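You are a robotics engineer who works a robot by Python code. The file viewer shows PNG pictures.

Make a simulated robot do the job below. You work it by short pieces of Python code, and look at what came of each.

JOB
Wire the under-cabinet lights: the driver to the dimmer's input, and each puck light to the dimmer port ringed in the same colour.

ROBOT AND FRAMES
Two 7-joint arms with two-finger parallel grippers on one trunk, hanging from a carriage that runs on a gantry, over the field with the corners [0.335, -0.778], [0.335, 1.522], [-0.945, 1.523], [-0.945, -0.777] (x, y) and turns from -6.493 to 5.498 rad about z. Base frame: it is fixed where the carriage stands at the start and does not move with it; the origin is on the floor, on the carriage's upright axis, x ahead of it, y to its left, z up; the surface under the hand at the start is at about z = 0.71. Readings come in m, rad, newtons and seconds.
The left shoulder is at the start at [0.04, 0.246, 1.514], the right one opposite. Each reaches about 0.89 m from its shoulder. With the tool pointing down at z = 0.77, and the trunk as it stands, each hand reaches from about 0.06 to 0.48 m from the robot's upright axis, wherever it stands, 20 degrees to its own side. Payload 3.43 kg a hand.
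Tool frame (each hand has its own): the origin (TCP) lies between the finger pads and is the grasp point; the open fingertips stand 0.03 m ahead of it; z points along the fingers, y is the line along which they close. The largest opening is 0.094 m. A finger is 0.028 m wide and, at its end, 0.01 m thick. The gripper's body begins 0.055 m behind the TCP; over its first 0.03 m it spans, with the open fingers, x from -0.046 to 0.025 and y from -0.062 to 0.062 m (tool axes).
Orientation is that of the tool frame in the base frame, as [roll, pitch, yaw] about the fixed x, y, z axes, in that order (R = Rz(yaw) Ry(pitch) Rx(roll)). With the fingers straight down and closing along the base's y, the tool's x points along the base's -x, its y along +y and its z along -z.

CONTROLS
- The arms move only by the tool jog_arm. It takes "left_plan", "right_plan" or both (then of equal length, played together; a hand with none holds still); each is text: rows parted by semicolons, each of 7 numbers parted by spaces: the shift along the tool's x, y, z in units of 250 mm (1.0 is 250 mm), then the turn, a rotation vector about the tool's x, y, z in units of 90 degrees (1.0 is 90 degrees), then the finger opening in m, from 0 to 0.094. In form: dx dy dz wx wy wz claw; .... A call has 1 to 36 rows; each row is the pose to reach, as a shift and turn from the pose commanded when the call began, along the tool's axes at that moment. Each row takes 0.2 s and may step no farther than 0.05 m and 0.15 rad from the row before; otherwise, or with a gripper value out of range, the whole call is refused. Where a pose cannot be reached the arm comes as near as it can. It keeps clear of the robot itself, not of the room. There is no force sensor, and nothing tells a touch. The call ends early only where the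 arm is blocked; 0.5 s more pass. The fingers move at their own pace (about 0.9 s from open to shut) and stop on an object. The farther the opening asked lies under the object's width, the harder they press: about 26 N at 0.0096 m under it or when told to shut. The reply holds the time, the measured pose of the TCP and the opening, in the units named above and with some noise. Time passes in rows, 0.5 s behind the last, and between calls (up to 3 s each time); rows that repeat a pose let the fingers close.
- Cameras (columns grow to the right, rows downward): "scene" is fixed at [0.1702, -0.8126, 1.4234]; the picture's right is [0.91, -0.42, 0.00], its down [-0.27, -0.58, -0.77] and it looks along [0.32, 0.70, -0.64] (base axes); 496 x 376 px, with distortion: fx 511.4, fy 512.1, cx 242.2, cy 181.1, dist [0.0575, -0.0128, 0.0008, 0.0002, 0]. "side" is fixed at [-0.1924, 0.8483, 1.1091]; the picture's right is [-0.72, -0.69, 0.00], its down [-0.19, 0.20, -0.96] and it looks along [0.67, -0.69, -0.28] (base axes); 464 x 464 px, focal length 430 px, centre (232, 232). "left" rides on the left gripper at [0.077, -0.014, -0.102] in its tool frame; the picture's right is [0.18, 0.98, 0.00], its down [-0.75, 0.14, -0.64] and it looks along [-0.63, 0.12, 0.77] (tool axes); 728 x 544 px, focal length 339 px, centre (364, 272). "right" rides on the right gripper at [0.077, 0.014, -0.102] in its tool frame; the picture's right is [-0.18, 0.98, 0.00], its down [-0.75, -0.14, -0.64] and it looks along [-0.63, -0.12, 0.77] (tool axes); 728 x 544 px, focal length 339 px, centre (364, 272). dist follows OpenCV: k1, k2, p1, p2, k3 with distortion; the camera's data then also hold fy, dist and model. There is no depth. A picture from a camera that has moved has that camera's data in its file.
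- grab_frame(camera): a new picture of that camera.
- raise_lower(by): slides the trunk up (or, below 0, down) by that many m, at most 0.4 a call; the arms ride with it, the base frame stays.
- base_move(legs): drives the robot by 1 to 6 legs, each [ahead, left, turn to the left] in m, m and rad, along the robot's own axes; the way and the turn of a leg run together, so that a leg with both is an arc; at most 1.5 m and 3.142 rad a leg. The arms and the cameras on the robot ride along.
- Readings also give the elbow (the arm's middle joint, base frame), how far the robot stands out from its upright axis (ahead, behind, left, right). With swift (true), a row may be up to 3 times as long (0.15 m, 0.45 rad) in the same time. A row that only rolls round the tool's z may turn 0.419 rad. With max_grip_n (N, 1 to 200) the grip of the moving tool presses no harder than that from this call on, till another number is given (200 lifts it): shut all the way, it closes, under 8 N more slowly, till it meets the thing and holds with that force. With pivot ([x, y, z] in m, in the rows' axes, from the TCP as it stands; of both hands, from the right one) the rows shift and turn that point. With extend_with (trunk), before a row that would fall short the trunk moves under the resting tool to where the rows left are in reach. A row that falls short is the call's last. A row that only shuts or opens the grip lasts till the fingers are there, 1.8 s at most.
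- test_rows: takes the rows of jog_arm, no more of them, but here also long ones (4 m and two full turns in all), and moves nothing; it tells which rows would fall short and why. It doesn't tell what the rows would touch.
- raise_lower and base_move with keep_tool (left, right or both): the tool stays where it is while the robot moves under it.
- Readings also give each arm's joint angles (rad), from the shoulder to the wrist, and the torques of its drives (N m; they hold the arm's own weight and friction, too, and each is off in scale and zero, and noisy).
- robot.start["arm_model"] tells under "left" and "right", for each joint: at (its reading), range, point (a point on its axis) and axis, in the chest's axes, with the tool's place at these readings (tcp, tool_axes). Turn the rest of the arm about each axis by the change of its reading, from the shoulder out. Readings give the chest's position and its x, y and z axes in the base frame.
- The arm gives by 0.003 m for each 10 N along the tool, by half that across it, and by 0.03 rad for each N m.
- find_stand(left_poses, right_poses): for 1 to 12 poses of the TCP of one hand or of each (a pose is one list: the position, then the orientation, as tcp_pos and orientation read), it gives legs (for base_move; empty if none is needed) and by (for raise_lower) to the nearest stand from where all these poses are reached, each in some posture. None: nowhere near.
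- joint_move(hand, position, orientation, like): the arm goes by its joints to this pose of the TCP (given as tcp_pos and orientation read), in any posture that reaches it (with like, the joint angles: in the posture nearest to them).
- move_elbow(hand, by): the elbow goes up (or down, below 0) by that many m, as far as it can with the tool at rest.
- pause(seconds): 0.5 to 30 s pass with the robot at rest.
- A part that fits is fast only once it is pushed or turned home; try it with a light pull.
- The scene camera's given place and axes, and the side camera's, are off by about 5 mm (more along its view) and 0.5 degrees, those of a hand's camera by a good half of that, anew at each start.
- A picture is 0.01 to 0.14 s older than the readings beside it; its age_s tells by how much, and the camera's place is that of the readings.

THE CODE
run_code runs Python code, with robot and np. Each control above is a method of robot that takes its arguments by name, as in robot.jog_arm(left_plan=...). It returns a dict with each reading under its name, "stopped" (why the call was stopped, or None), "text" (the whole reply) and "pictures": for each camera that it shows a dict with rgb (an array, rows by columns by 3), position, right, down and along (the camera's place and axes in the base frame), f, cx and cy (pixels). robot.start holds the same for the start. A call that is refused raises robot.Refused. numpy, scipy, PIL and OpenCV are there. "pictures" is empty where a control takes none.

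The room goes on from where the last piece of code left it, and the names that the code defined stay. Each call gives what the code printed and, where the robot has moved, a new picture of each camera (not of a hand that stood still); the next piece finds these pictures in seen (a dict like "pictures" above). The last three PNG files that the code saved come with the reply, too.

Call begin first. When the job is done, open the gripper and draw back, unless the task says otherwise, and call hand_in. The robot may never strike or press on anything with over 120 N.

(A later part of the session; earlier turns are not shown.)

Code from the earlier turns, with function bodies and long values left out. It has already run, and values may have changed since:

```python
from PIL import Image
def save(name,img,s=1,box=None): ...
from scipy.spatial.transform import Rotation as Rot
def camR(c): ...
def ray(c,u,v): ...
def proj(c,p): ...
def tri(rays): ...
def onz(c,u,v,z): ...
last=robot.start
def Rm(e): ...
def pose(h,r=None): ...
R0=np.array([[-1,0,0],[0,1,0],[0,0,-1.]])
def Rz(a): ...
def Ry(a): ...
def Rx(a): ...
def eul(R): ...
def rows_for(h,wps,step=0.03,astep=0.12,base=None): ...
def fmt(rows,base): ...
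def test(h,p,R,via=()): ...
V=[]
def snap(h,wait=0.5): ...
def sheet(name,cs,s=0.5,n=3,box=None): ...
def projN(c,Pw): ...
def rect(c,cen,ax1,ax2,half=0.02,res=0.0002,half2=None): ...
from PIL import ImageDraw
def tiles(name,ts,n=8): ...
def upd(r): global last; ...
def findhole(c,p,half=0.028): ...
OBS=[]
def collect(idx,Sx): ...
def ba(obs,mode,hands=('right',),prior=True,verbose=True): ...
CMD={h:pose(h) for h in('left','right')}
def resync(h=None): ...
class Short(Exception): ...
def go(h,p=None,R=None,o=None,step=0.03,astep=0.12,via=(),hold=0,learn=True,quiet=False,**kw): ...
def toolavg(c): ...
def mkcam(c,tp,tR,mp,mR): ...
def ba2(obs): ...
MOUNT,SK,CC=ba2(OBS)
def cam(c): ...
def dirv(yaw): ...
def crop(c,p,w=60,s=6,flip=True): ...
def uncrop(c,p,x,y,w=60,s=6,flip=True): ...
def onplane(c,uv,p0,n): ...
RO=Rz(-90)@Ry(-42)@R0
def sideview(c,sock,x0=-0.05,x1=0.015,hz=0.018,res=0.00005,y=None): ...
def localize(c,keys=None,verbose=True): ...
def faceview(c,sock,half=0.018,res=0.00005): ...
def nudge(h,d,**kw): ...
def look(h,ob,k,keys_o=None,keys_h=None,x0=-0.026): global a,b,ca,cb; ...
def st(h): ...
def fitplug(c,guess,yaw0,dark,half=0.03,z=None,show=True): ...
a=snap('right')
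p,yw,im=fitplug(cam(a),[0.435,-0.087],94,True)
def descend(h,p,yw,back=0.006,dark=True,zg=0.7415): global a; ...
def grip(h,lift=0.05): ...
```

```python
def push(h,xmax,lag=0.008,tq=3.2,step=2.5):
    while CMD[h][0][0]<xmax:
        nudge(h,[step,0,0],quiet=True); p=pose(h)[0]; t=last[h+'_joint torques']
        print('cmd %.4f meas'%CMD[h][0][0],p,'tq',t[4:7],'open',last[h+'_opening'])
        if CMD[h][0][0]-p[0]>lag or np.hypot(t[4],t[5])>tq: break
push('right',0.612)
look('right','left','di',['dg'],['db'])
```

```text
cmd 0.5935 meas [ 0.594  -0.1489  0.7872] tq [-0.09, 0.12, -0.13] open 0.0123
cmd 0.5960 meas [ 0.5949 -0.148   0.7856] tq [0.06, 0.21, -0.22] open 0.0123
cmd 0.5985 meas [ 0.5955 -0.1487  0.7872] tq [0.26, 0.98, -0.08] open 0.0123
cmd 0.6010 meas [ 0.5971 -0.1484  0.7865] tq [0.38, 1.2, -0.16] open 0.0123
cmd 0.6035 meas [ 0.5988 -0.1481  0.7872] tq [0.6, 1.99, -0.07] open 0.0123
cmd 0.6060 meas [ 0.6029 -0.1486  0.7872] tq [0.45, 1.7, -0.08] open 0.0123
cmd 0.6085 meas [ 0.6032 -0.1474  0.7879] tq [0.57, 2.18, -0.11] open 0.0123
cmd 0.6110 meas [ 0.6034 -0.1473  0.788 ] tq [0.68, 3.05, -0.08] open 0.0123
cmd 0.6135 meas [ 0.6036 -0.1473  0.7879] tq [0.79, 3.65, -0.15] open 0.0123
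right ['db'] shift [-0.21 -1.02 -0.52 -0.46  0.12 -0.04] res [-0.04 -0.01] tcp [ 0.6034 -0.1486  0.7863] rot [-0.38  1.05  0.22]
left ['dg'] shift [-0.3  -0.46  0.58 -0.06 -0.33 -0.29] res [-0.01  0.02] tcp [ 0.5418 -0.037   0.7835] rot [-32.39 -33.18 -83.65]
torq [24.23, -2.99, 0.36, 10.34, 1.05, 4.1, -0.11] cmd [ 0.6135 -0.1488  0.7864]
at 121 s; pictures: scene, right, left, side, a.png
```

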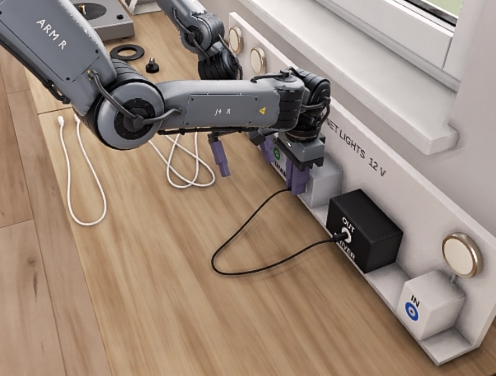

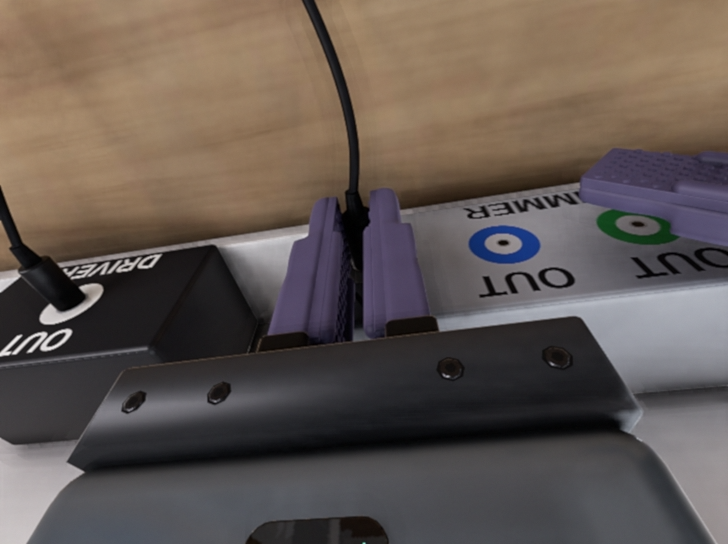

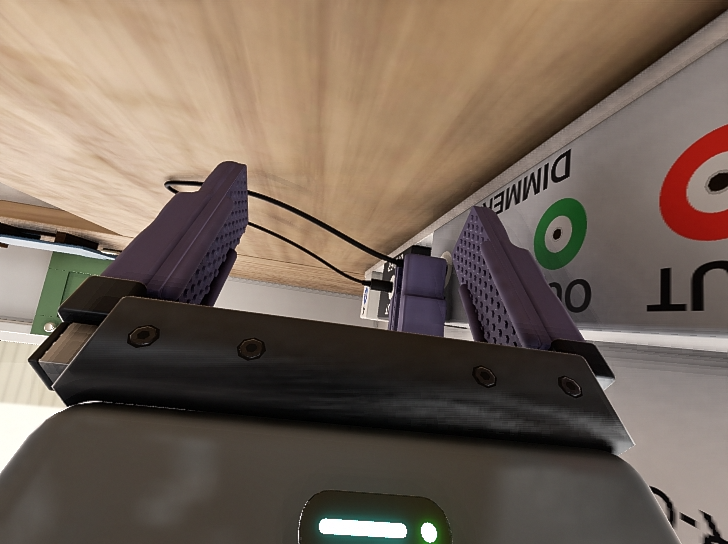

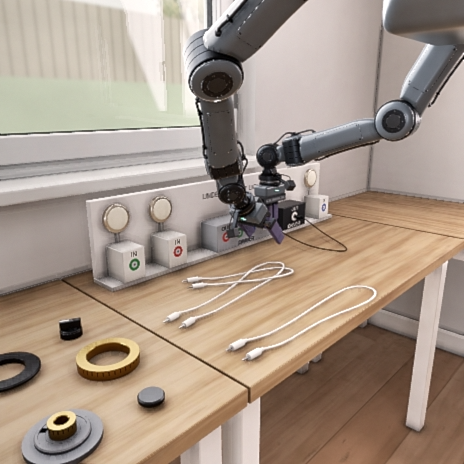

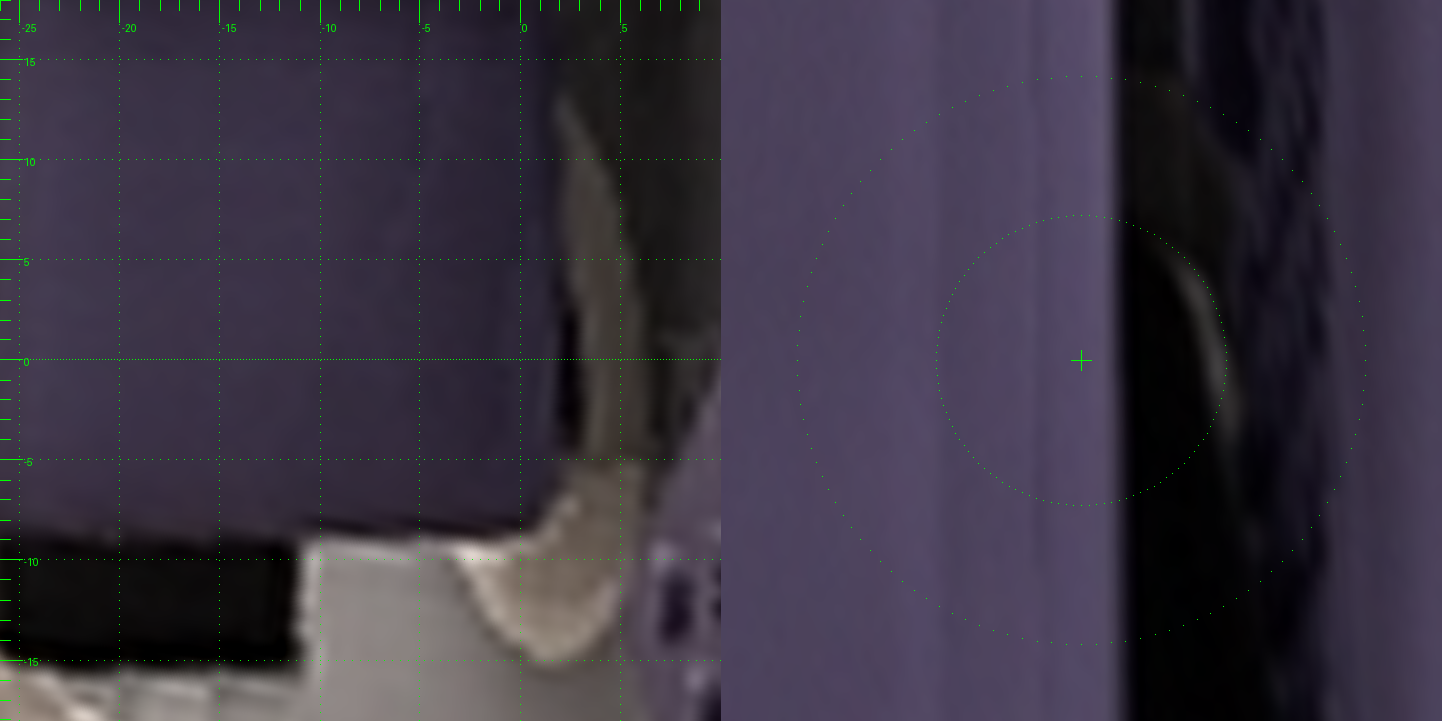

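```python
def finish(h,pull=0.0015,o=0.034):
    x=pose(h)[0][0]-0.0004
    def to(xx):
        nudge(h,[(xx-CMD[h][0][0])*1000,0,0],step=0.003,quiet=True); print('cmd %.4f meas'%CMD[h][0][0],pose(h)[0],'tq',last[h+'_joint torques'][4:7])
    to(x+0.001); to(x-pull); to(x+0.002)
    go(h,o=o,hold=4,learn=False)
    go(h,CMD[h][0]+[-0.010,0,0.05],step=0.012,learn=False)
finish('right')
look('right','left','di',['dg'],['db'],x0=-0.03)
```

```text
cmd 0.6043 meas [ 0.6033 -0.1473  0.7874] tq [0.24, 0.85, 0.03]
cmd 0.6018 meas [ 0.6036 -0.1477  0.7851] tq [-0.15, -0.31, -0.07]
cmd 0.6053 meas [ 0.6037 -0.1477  0.7852] tq [0.16, 0.54, -0.05]
right at [ 0.6053 -0.1478  0.787 ] err [-0.   1.   0.6] mm [0.22 0.03 0.19] deg open 0.0343
right at [ 0.5958 -0.1492  0.836 ] err [ 0.5 -0.4 -0.4] mm [ 0.22 -0.08  0.19] deg open 0.0343
right ['db'] shift [ 0.28  0.09  0.19  0.15 -0.21 -0.12] res [0.01 0.01] tcp [ 0.5959 -0.1487  0.836 ] rot [ 0.21 -0.03  0.19]
left ['dg'] shift [-0.16 -0.27  0.38 -0.04 -0.2  -0.16] res [-0.01  0.01] tcp [ 0.5464 -0.0375  0.7846] rot [-32.33 -33.29 -83.64]
torq [16.2, -3.27, -1.31, 7.45, -0.04, -0.02, -0.08] cmd [ 0.5953 -0.1488  0.8364]
at 127 s; pictures: scene, right, left, side, a.png
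```

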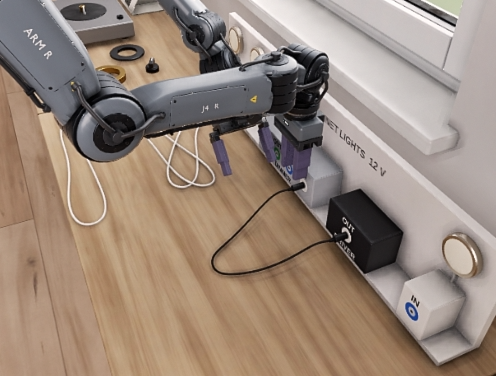

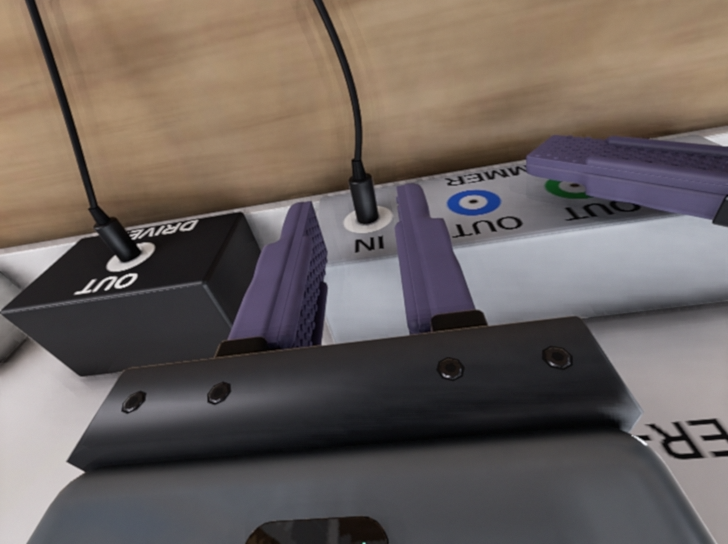

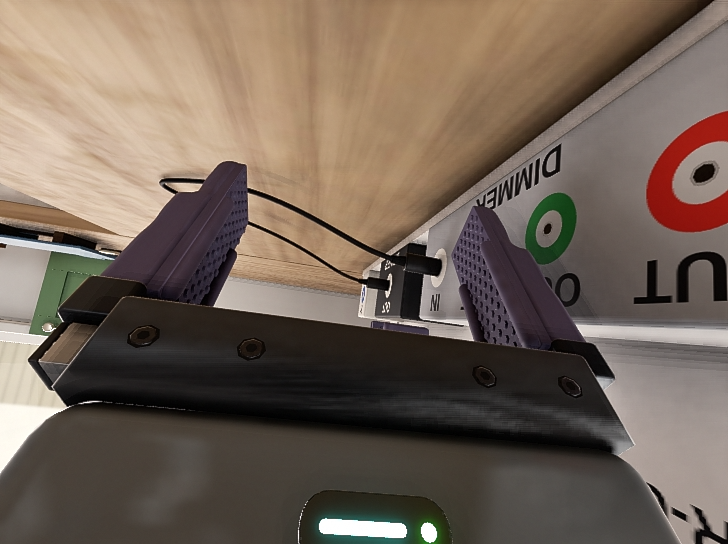

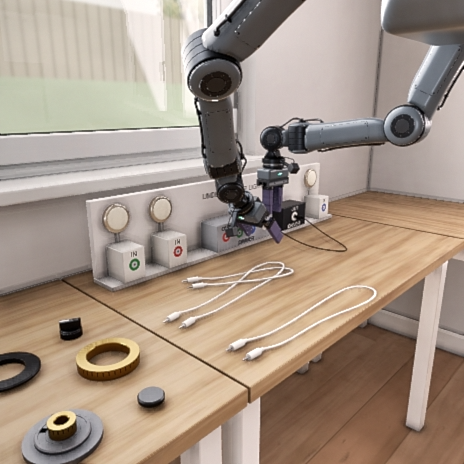

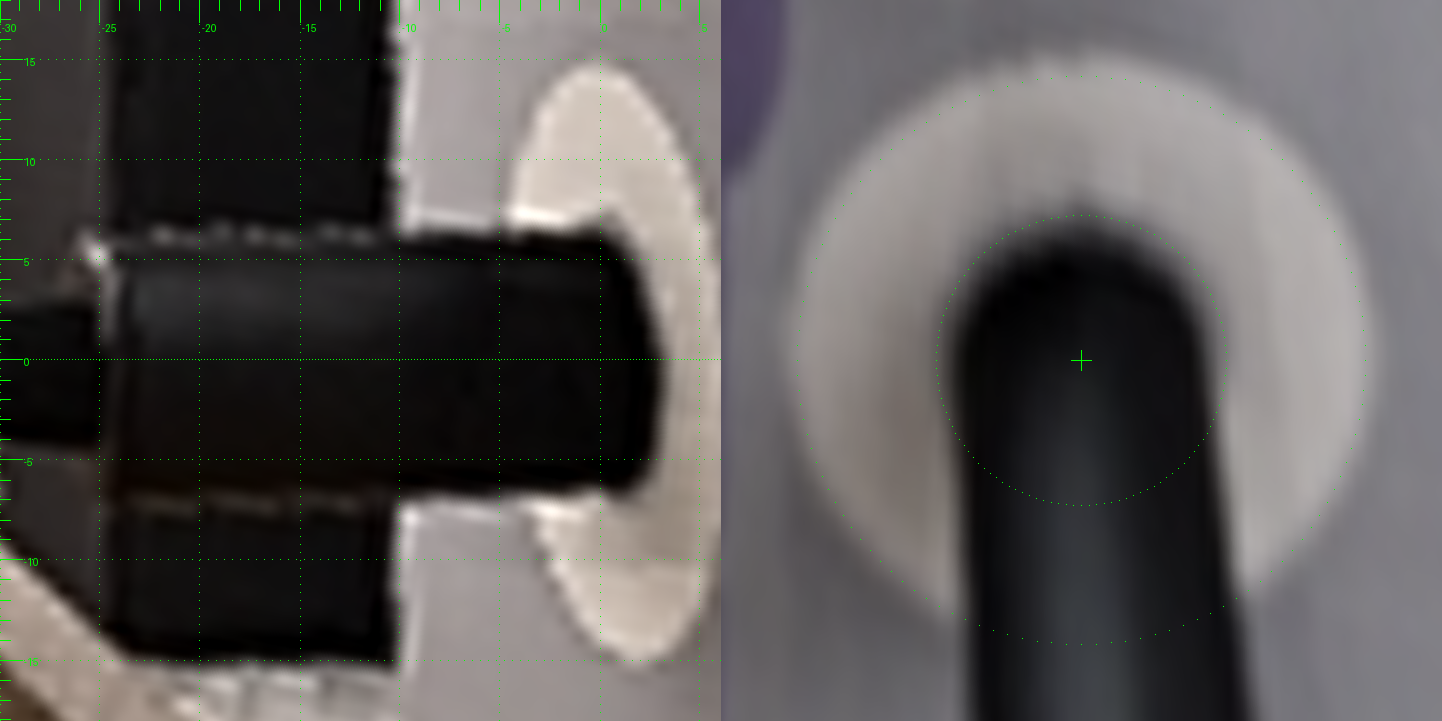

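```python
go('left',[0.50,0.22,0.87],RO,via=[([0.52,0.05,0.83],RO)])
go('right',[0.42,-0.08,0.86],Rz(90)@R0,via=[([0.54,-0.149,0.86],Rz(10)@R0)])
def base(dx,dy,**kw):
    c0=np.array(last['chest position'])
    r=upd(robot.base_move(legs=[[dx,dy,0]],**kw)); resync()
    print('chest',last['chest position'],last['robot x, y, heading'],'L',pose('left')[0],'R',pose('right')[0]); return r
base(-0.10,0.32)
test('right',[0.257,0.355,0.742],Rz(92)@R0,via=[([0.257,0.355,0.83],Rz(92)@R0)])
```

```text
left at [0.5018 0.2206 0.8711] err [1.8 0.6 1.1] mm [ 0.06 -0.11  0.11] deg open 0.0938
right at [ 0.4193 -0.0785  0.8597] err [-0.7  1.5 -0.3] mm [ 0.17 -0.09  0.33] deg open 0.0343
chest [-0.0185, 0.324, 1.3846] [-0.0231, 0.3235, -0.005] L [0.401  0.5423 0.8705] R [0.3211 0.2426 0.8601]
right [0.257 0.355 0.742] every row is in reach
at 135 s; pictures: scene, right, left, side
```

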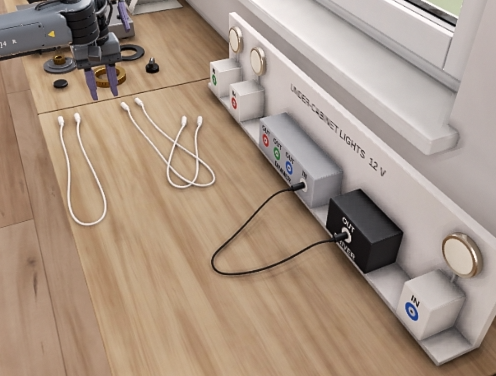

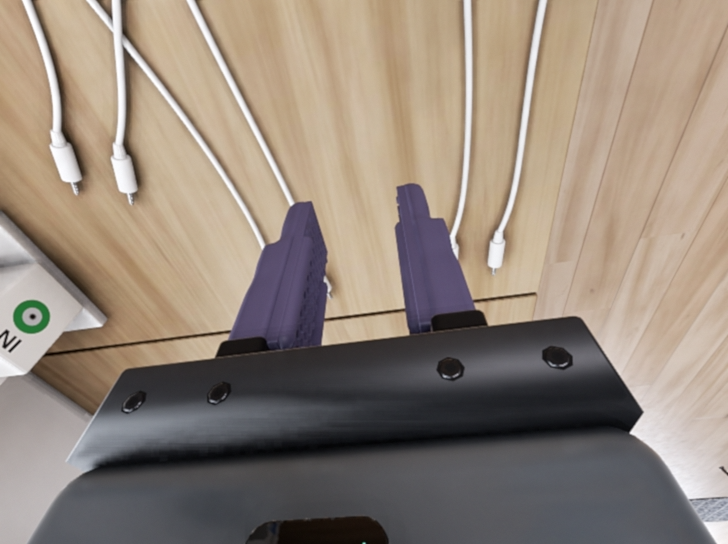

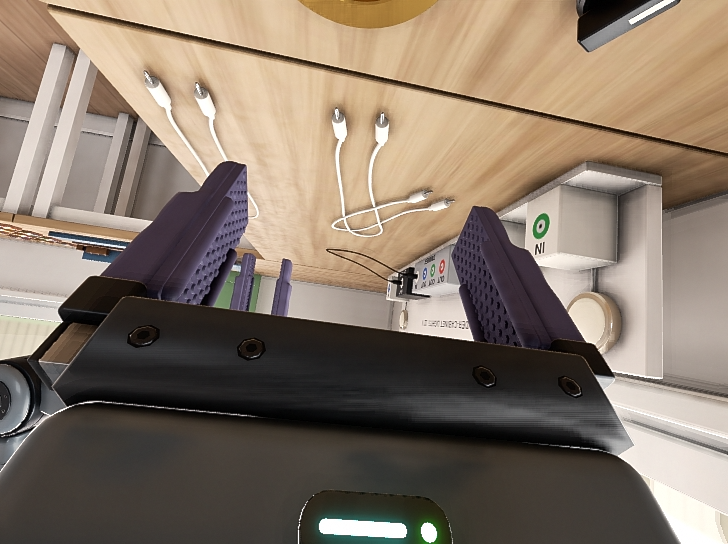

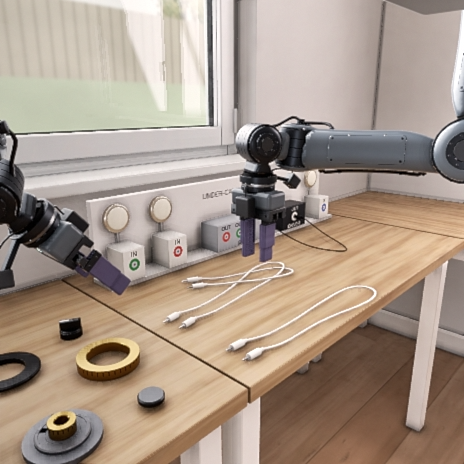

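```python
go('right',[0.257,0.372,0.81],Rz(88)@R0)
a=snap('right')
p,yw,im=fitplug(cam(a),[0.257,0.361],88,False)
tiles('a.png',[('',im)],1)
```

```text
right at [0.2575 0.3722 0.8103] err [0.5 0.2 0.3] mm [0.06 0.09 0.15] deg open 0.0343
plug [0.2615 0.3632 0.7175] yaw 87.5 L 33.4 W 13.0
at 137 s; pictures: scene, right, side, a.png
```

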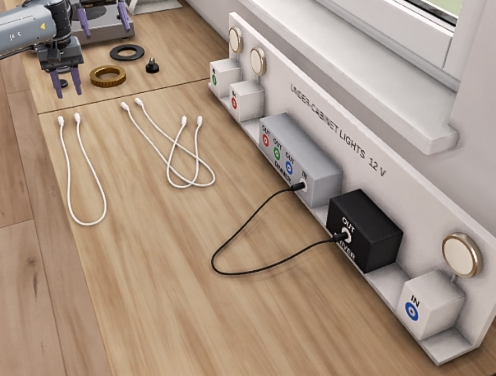

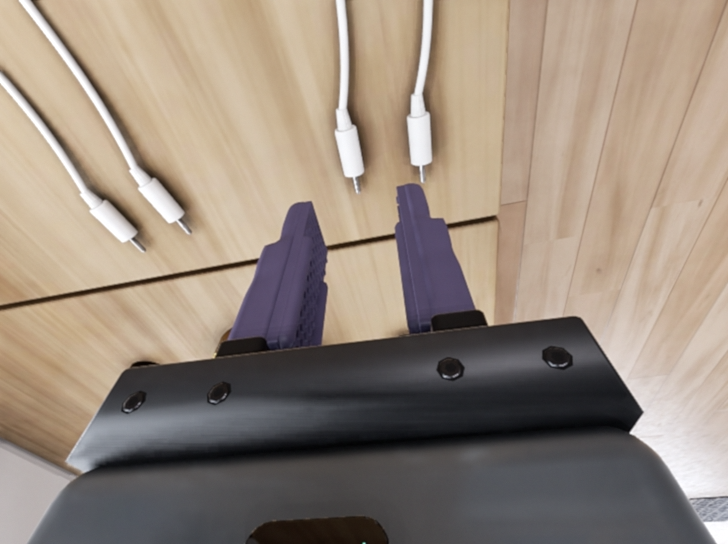

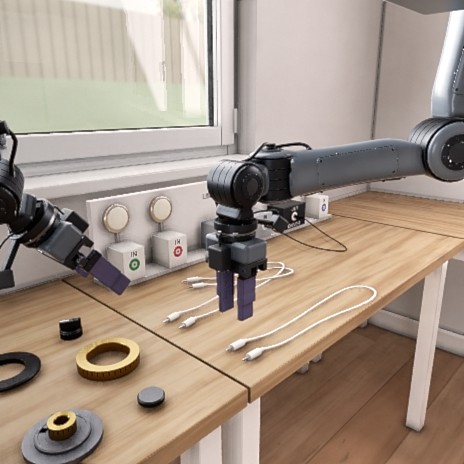

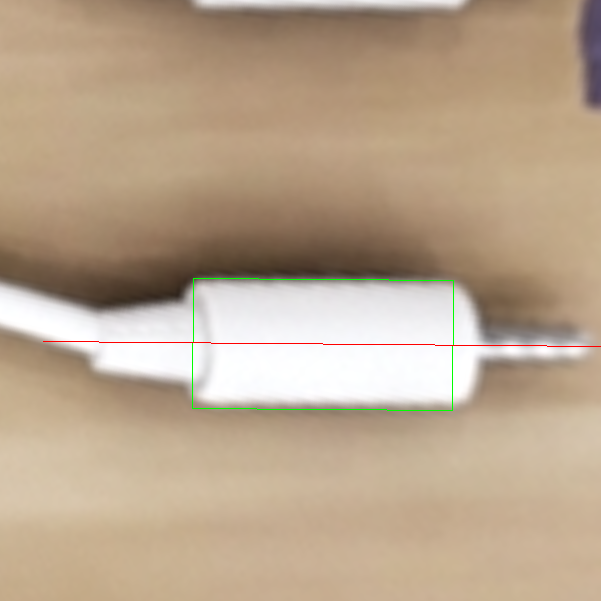

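```python
pm,ywm=descend('right',p,yw,back=0.007,dark=False)
```

```text
right at [0.2596 0.356  0.7682] err [-1.6 -0.2  0.2] mm [0.07 0.26 0.19] deg open 0.0343
plug [0.2604 0.3635 0.7175] yaw 87.5 L 34.6 W 12.9
right at [0.2615 0.3569 0.7425] err [0.6 0.6 1. ] mm [0.   0.09 0.19] deg open 0.0343
at 140 s; pictures: scene, right, side, a.png
```

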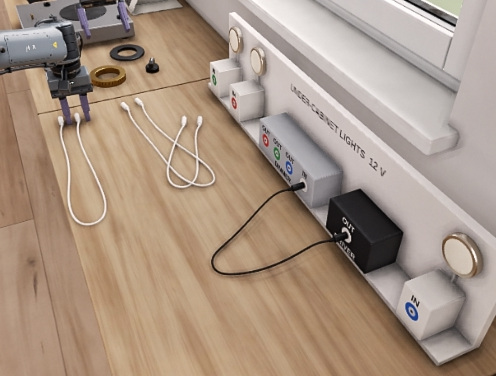

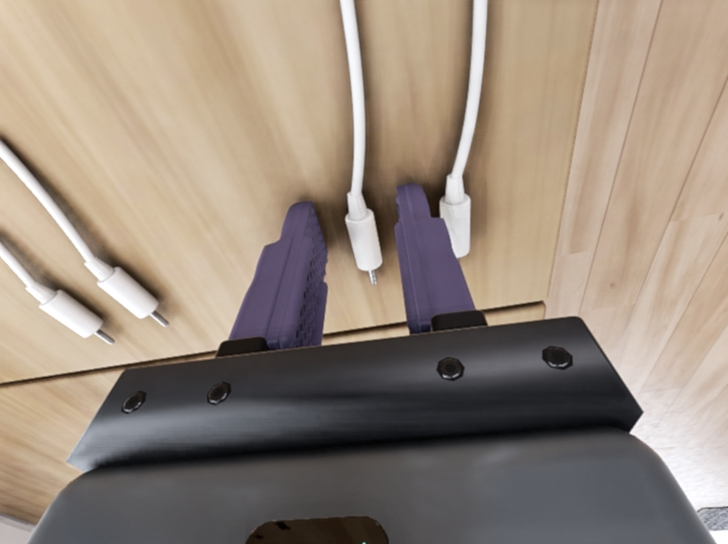

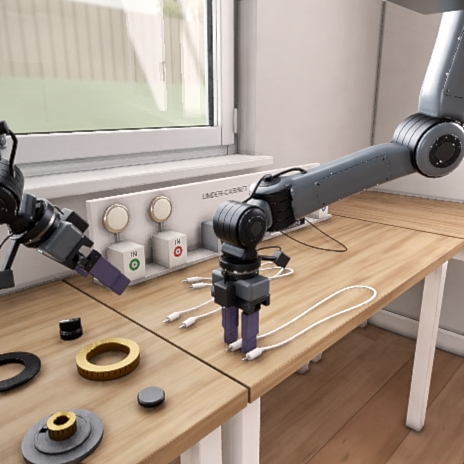

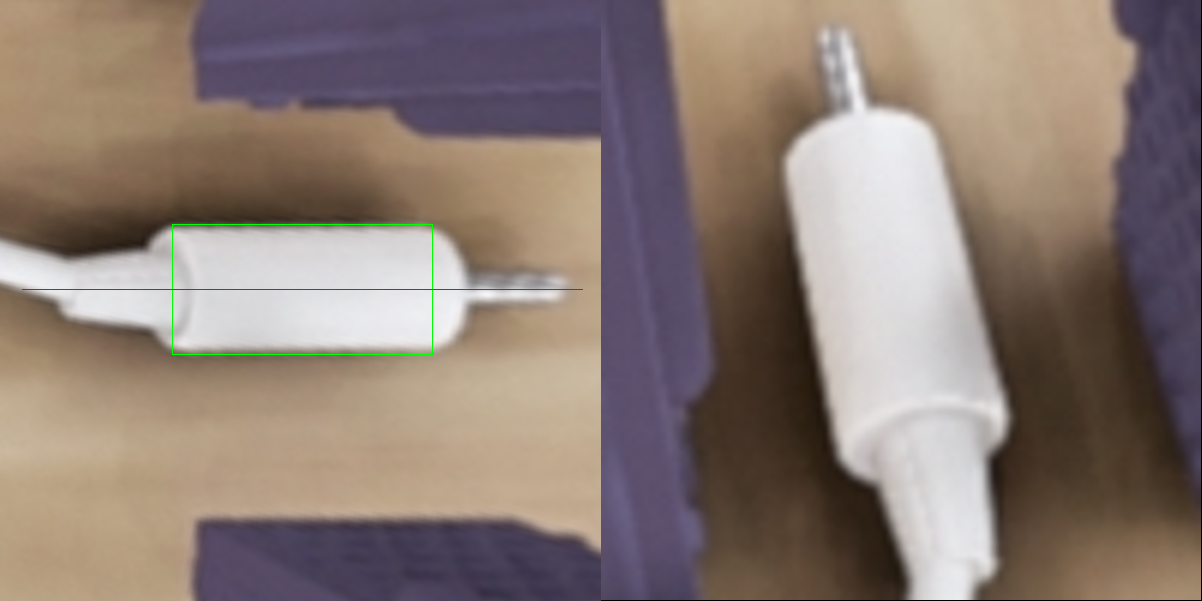

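```python
grip('right')
go('right',[0.33,0.20,0.88],Rz(45)@R0,via=[([0.29,0.32,0.87],Rz(75)@R0)],step=0.02,astep=0.1)
```

```text
right at [0.2615 0.357  0.7426] err [0.6 0.7 1.1] mm [0.06 0.09 0.07] deg open 0.0108
right at [0.2613 0.3573 0.7924] err [0.4 1.  0.9] mm [0.18 0.08 0.07] deg open 0.0108
right at [0.3294 0.2001 0.8799] err [-0.6  0.1 -0.1] mm [-0.11 -0.1  -0.28] deg open 0.0108
at 147 s; pictures: scene, right, side
```

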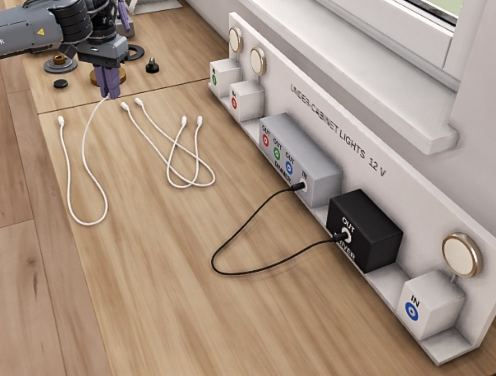

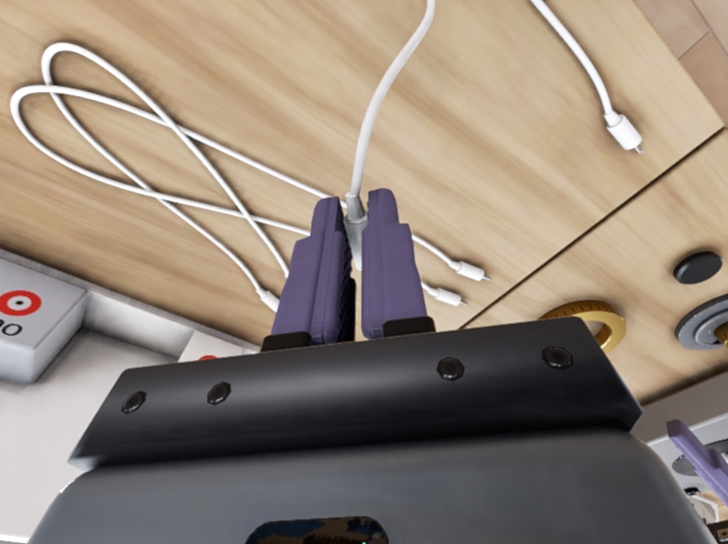

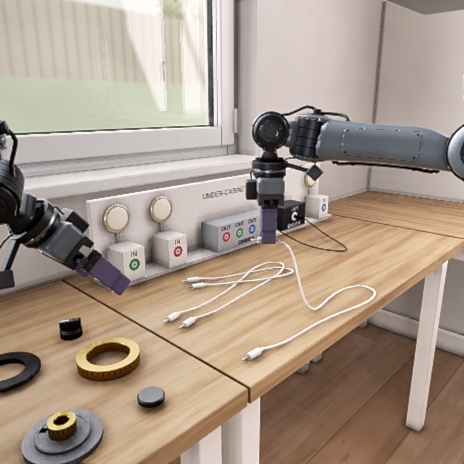

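```python
a=snap('right'); b=snap('left',0)
def toolview(c,tp,tR,y=0.0,res=0.00007):
    im=Image.fromarray(rect(c,tp+tR@np.array([-0.005,y,0.022]),-tR[:,0],tR[:,2],0.035,res,0.02)); D=ImageDraw.Draw(im)
    f=lambda x,z:((x-0.005+0.035)/res,(z-0.022+0.02)/res)
    for z in(0.0245-0.0065,0.0245,0.0245+0.0065): 
        for x in np.arange(-0.03,0.04,0.001): D.point(f(x,z),fill=(255,0,0))
    for x in np.arange(-0.03,0.041,0.005): D.line([f(x,0.002),f(x,0.004)],fill=(255,0,0)); D.text(f(x,0.004),'%d'%round(x*1000),fill=(255,0,0))
    return np.array(im)
blk=[c for c in V if c['hand']=='right' and abs(c['tp'][0]-0.5855)<0.002 and abs(c['tp'][1]+0.149)<0.003][0]
tiles('a.png',[('',toolview(cam(x),cam(x)['ep'],cam(x)['eR'])) for x in(a,blk)],1)
def rawcrop(c,box,s): return np.array(Image.fromarray(c['rgb']).crop(box).resize(((box[2]-box[0])*s,(box[3]-box[1])*s),Image.BICUBIC))
tiles('b.png',[('',rawcrop(x,(315,170,400,290),8)) for x in(a,blk)],2)
save('c.png',b['rgb'])
```

```text
at 147 s; pictures: scene, side, a.png, b.png, c.png
```

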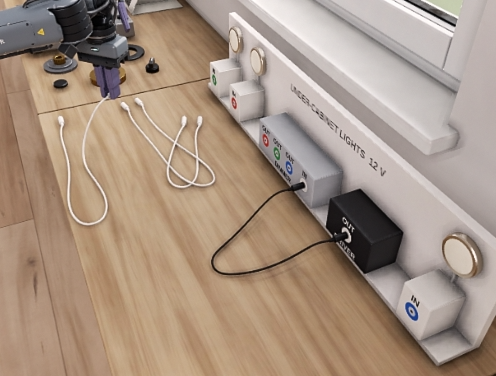

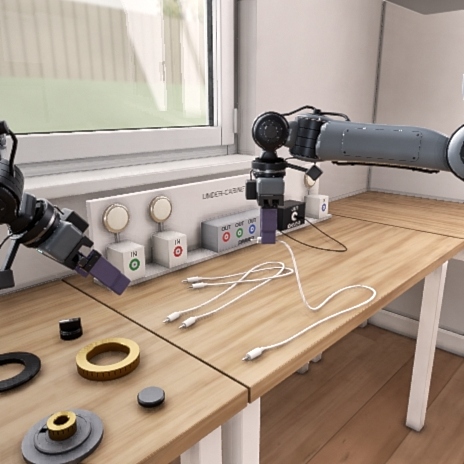

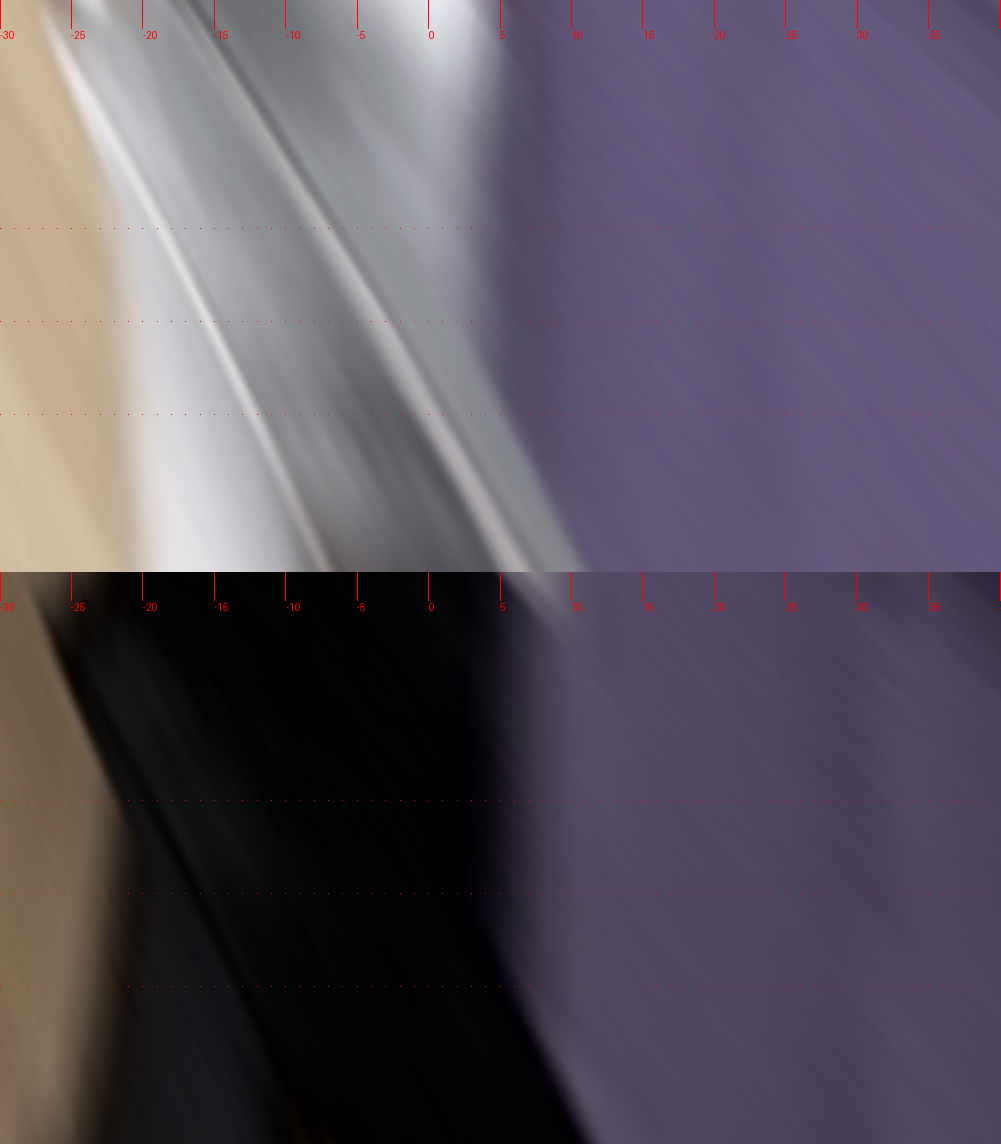

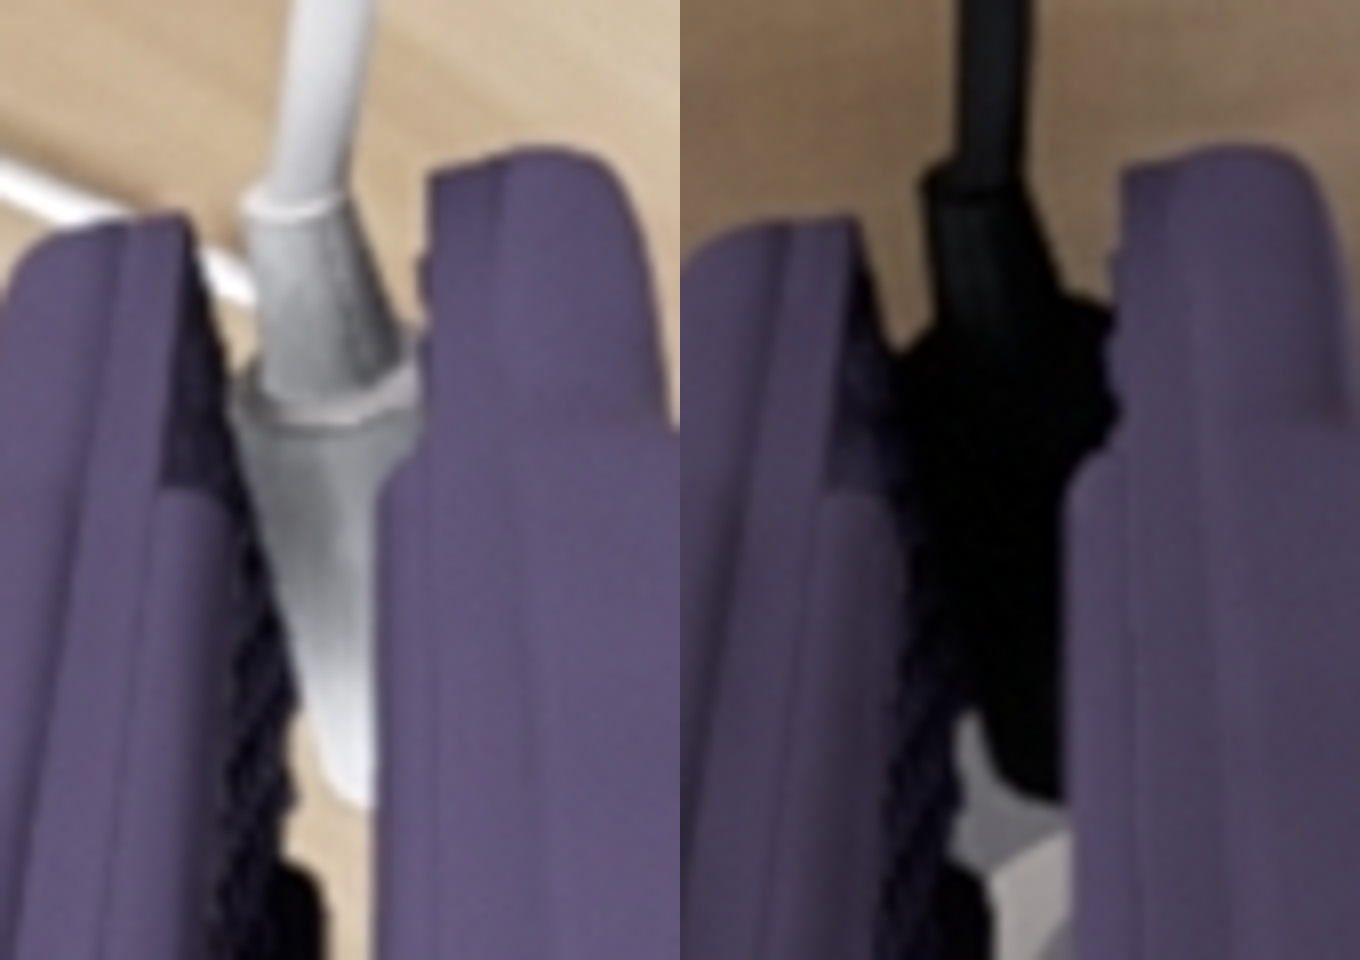

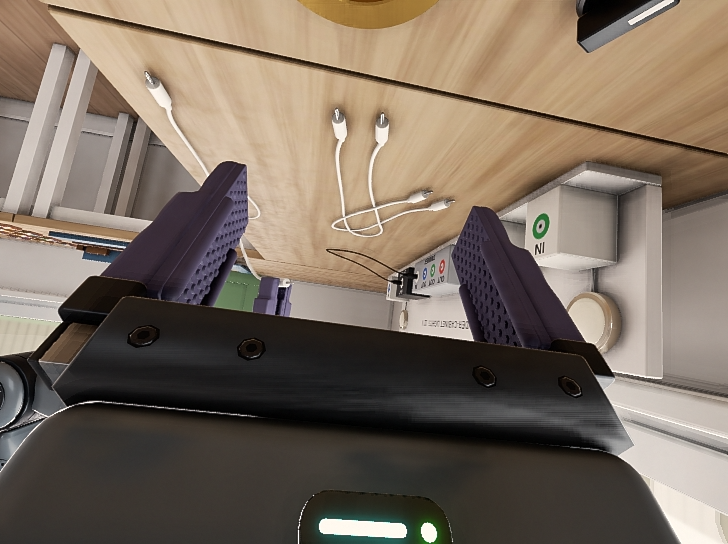

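```python
go('right',[0.36,-0.20,0.88],Rz(5)@R0,via=[([0.345,0.02,0.88],Rz(25)@R0)],step=0.02,astep=0.1)
```

```text
right at [ 0.3601 -0.1971  0.8802] err [0.1 2.9 0.2] mm [-0.09 -0.01 -0.15] deg open 0.0108
at 152 s; pictures: scene, right, side
```

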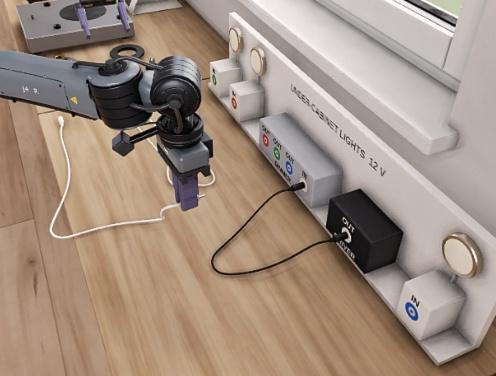

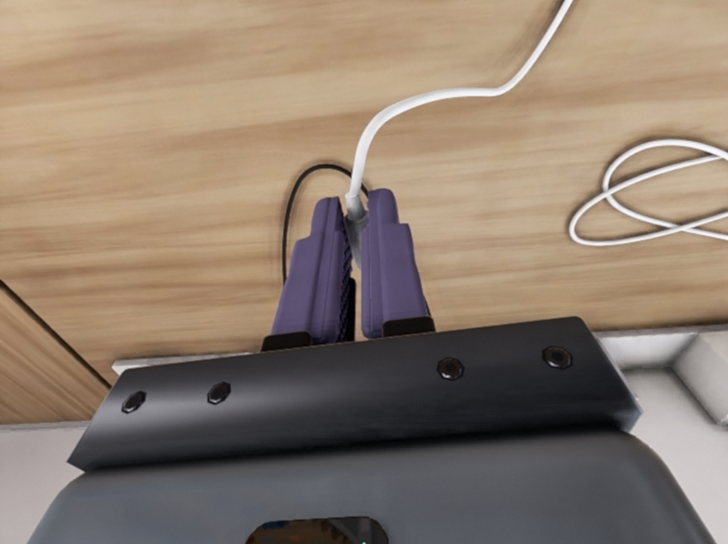

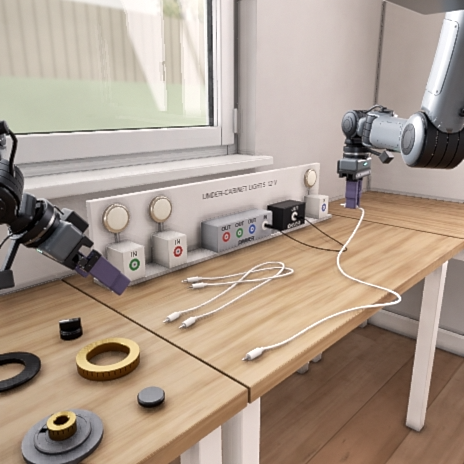

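```python
go('right',[0.42,-0.28,0.865],R0,step=0.02)
base(0.05,-0.45,keep_tool='right')
go('right',[0.50,-0.47,0.85],R0,step=0.015)
```

```text
right at [ 0.418  -0.2812  0.8646] err [-2.  -1.2 -0.4] mm [0.26 0.17 0.21] deg open 0.0108
chest [0.0304, -0.1257, 1.3842] [0.0287, -0.1217, -0.002] L [0.4506 0.0929 0.8708] R [ 0.4189 -0.2804  0.8642]
right at [ 0.5003 -0.4704  0.851 ] err [ 0.3 -0.4  1. ] mm [0.26 0.06 0.32] deg open 0.0107
at 167 s; pictures: scene, right, left, side
```

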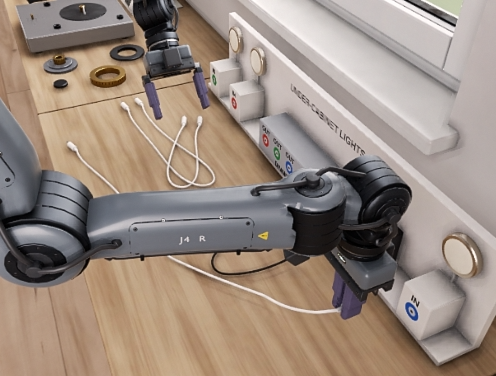

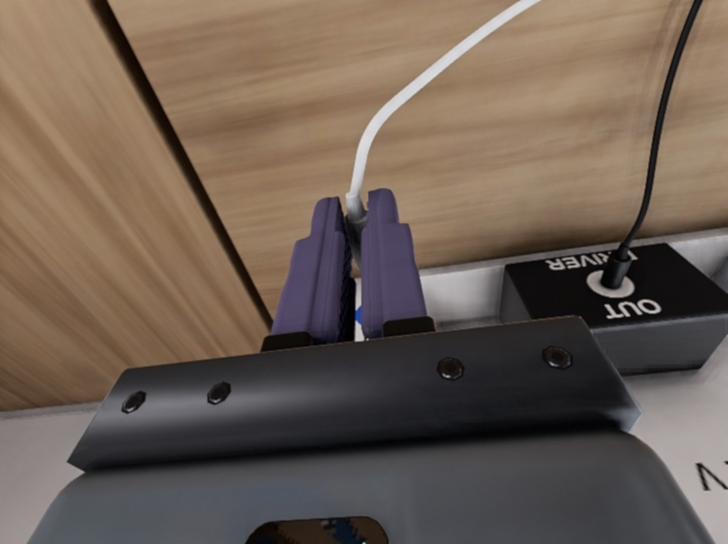

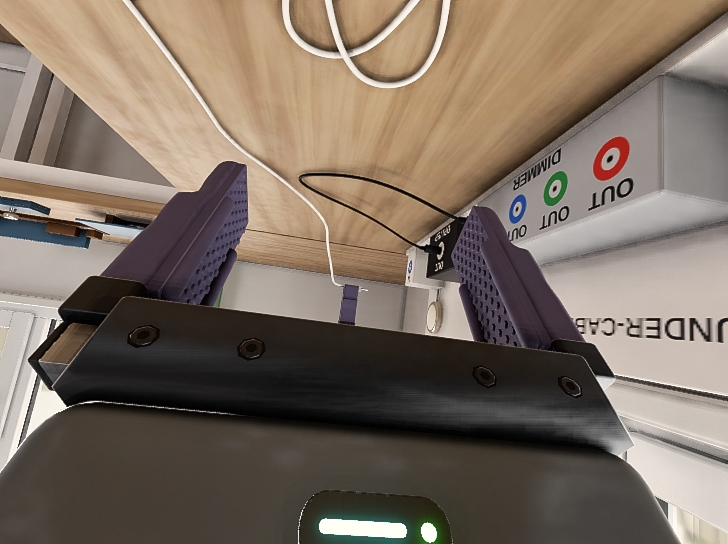

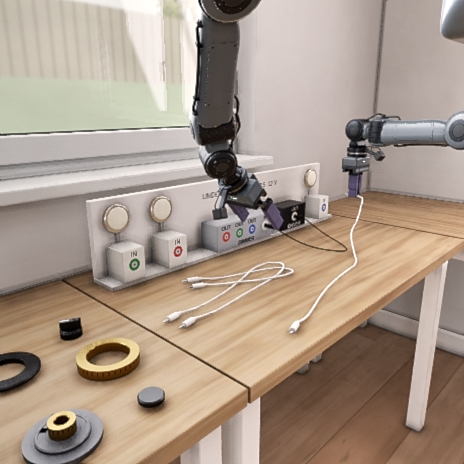

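```python
base(0.06,-0.11,keep_tool='right')
n0=len(V)
go('right',[0.56,-0.525,0.80],R0,step=0.015); snap('right')
go('right',[0.565,-0.44,0.80],R0,step=0.015); snap('right')
go('left',[0.53,-0.30,0.83],Rz(-88)@Ry(-42)@R0,step=0.025)
go('right',[0.56,-0.4825,0.787],R0,step=0.015)
go('left',[0.547,-0.37,0.787],step=0.02); snap('left')
OBS0=list(OBS)
collect(range(n0,len(V)),{'pb':SK['pb']})
MOUNT2,SK2,CC2=ba2(OBS)
```

```text
chest [0.0906, -0.2338, 1.3852] [0.0894, -0.2334, 0.003] L [ 0.5095 -0.0144  0.8706] R [ 0.5001 -0.4675  0.8503]
right at [ 0.5586 -0.5256  0.8004] err [-1.4 -0.6  0.4] mm [ 0.15 -0.   -0.09] deg open 0.0107
right at [ 0.5653 -0.4411  0.8003] err [ 0.3 -1.1  0.3] mm [ 0.03 -0.   -0.21] deg open 0.0107
left at [ 0.5295 -0.3001  0.8297] err [-0.5 -0.1 -0.3] mm [-0.22 -0.08 -0.09] deg open 0.0938
right at [ 0.56   -0.4835  0.787 ] err [ 0. -1.  0.] mm [ 0.15 -0.   -0.09] deg open 0.0107
left at [ 0.5486 -0.3699  0.7879] err [1.6 0.1 0.9] mm [-0.23 -0.04 -0.1 ] deg open 0.0938
px rms 0.01842997807315503 pose sd [0.2206 0.335  0.1693 0.5116 0.271  0.4436]
[-1.8428  3.0847  0.4612  1.2155 -2.2298 -5.7799 -0.4278  1.0835  1.8597 -0.1159  3.5067 -2.1933] [0.6123 0.6453 1.0705 2.1456 1.8162 1.4405 0.6409 0.6265 1.1344 2.6093 1.6564 1.3313]
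pg [0.6212 0.3269 0.7621] [0.68 0.84 1.  ]
pr [0.6212 0.1971 0.7621] [0.56 0.62 1.  ]
dr [0.6211 0.0221 0.7621] [0.46 0.51 0.98]
dg [ 0.621  -0.033   0.7621] [0.44 0.52 0.98]
db [ 0.621  -0.088   0.7621] [0.43 0.51 0.98]
di [ 0.621  -0.149   0.7621] [0.44 0.52 0.99]
drv [ 0.6209 -0.303   0.7621] [0.52 0.62 1.  ]
pb [ 0.6208 -0.4832  0.7621] [0.66 0.78 0.99]
at 181 s; pictures: scene, right, left, side, a.png
```

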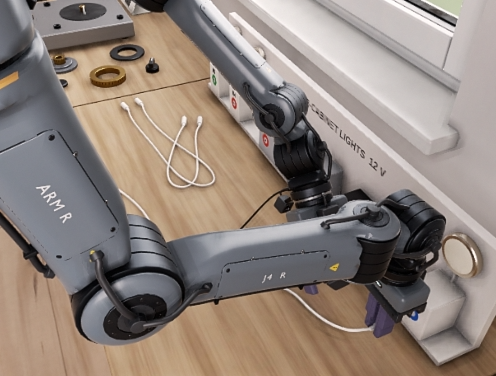

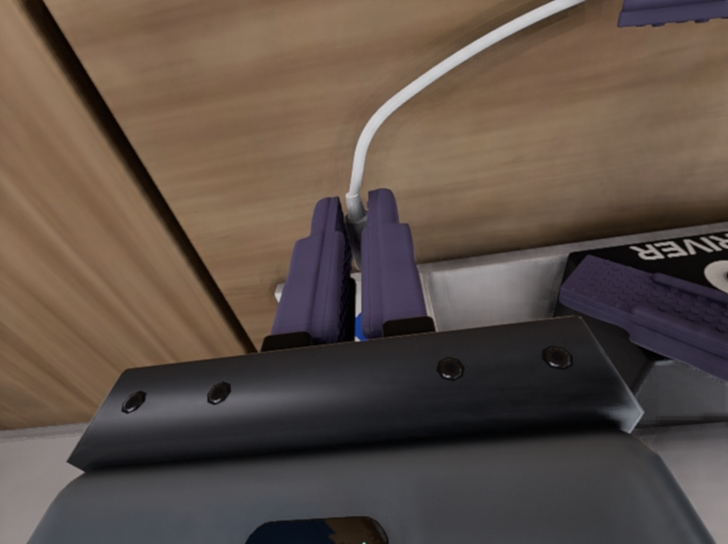

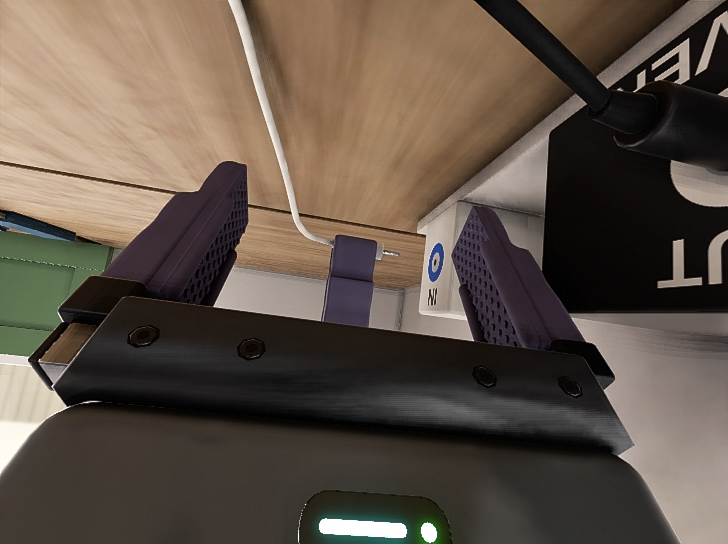

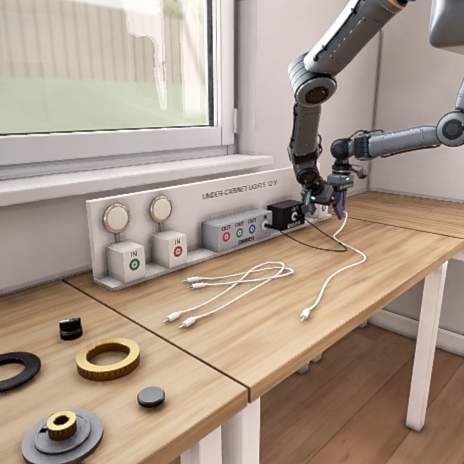

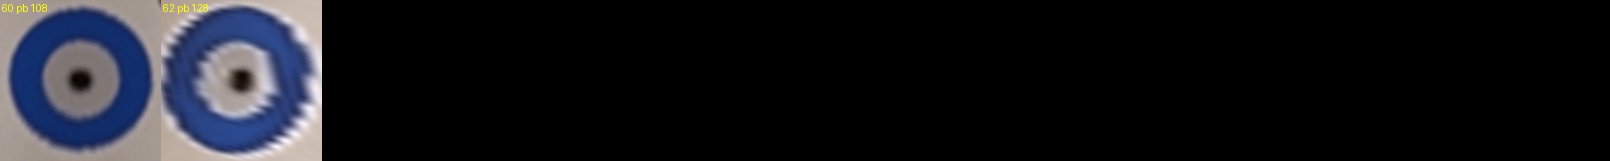

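```python
MOUNT,SK=MOUNT2,SK2
a=snap('right'); b=snap('left',0); cb=localize(b,['pb'])
tiles('a.png',[('',sideview(cb,SK['pb'],-0.07,0.01))],1); print(CMD['right'][0],np.degrees(Rot.from_matrix(CMD['right'][1]@R0.T).as_rotvec()))
```

```text
left ['pb'] shift [-0.24 -0.06 -0.16  0.14  0.15 -0.26] res [-0.01 -0.01] tcp [ 0.5483 -0.3702  0.7881] rot [-32.3  -33.53 -83.72]
[ 0.56   -0.4828  0.787 ] [ 0.0371 -0.     -0.0228]
at 181 s; pictures: scene, side, a.png
```

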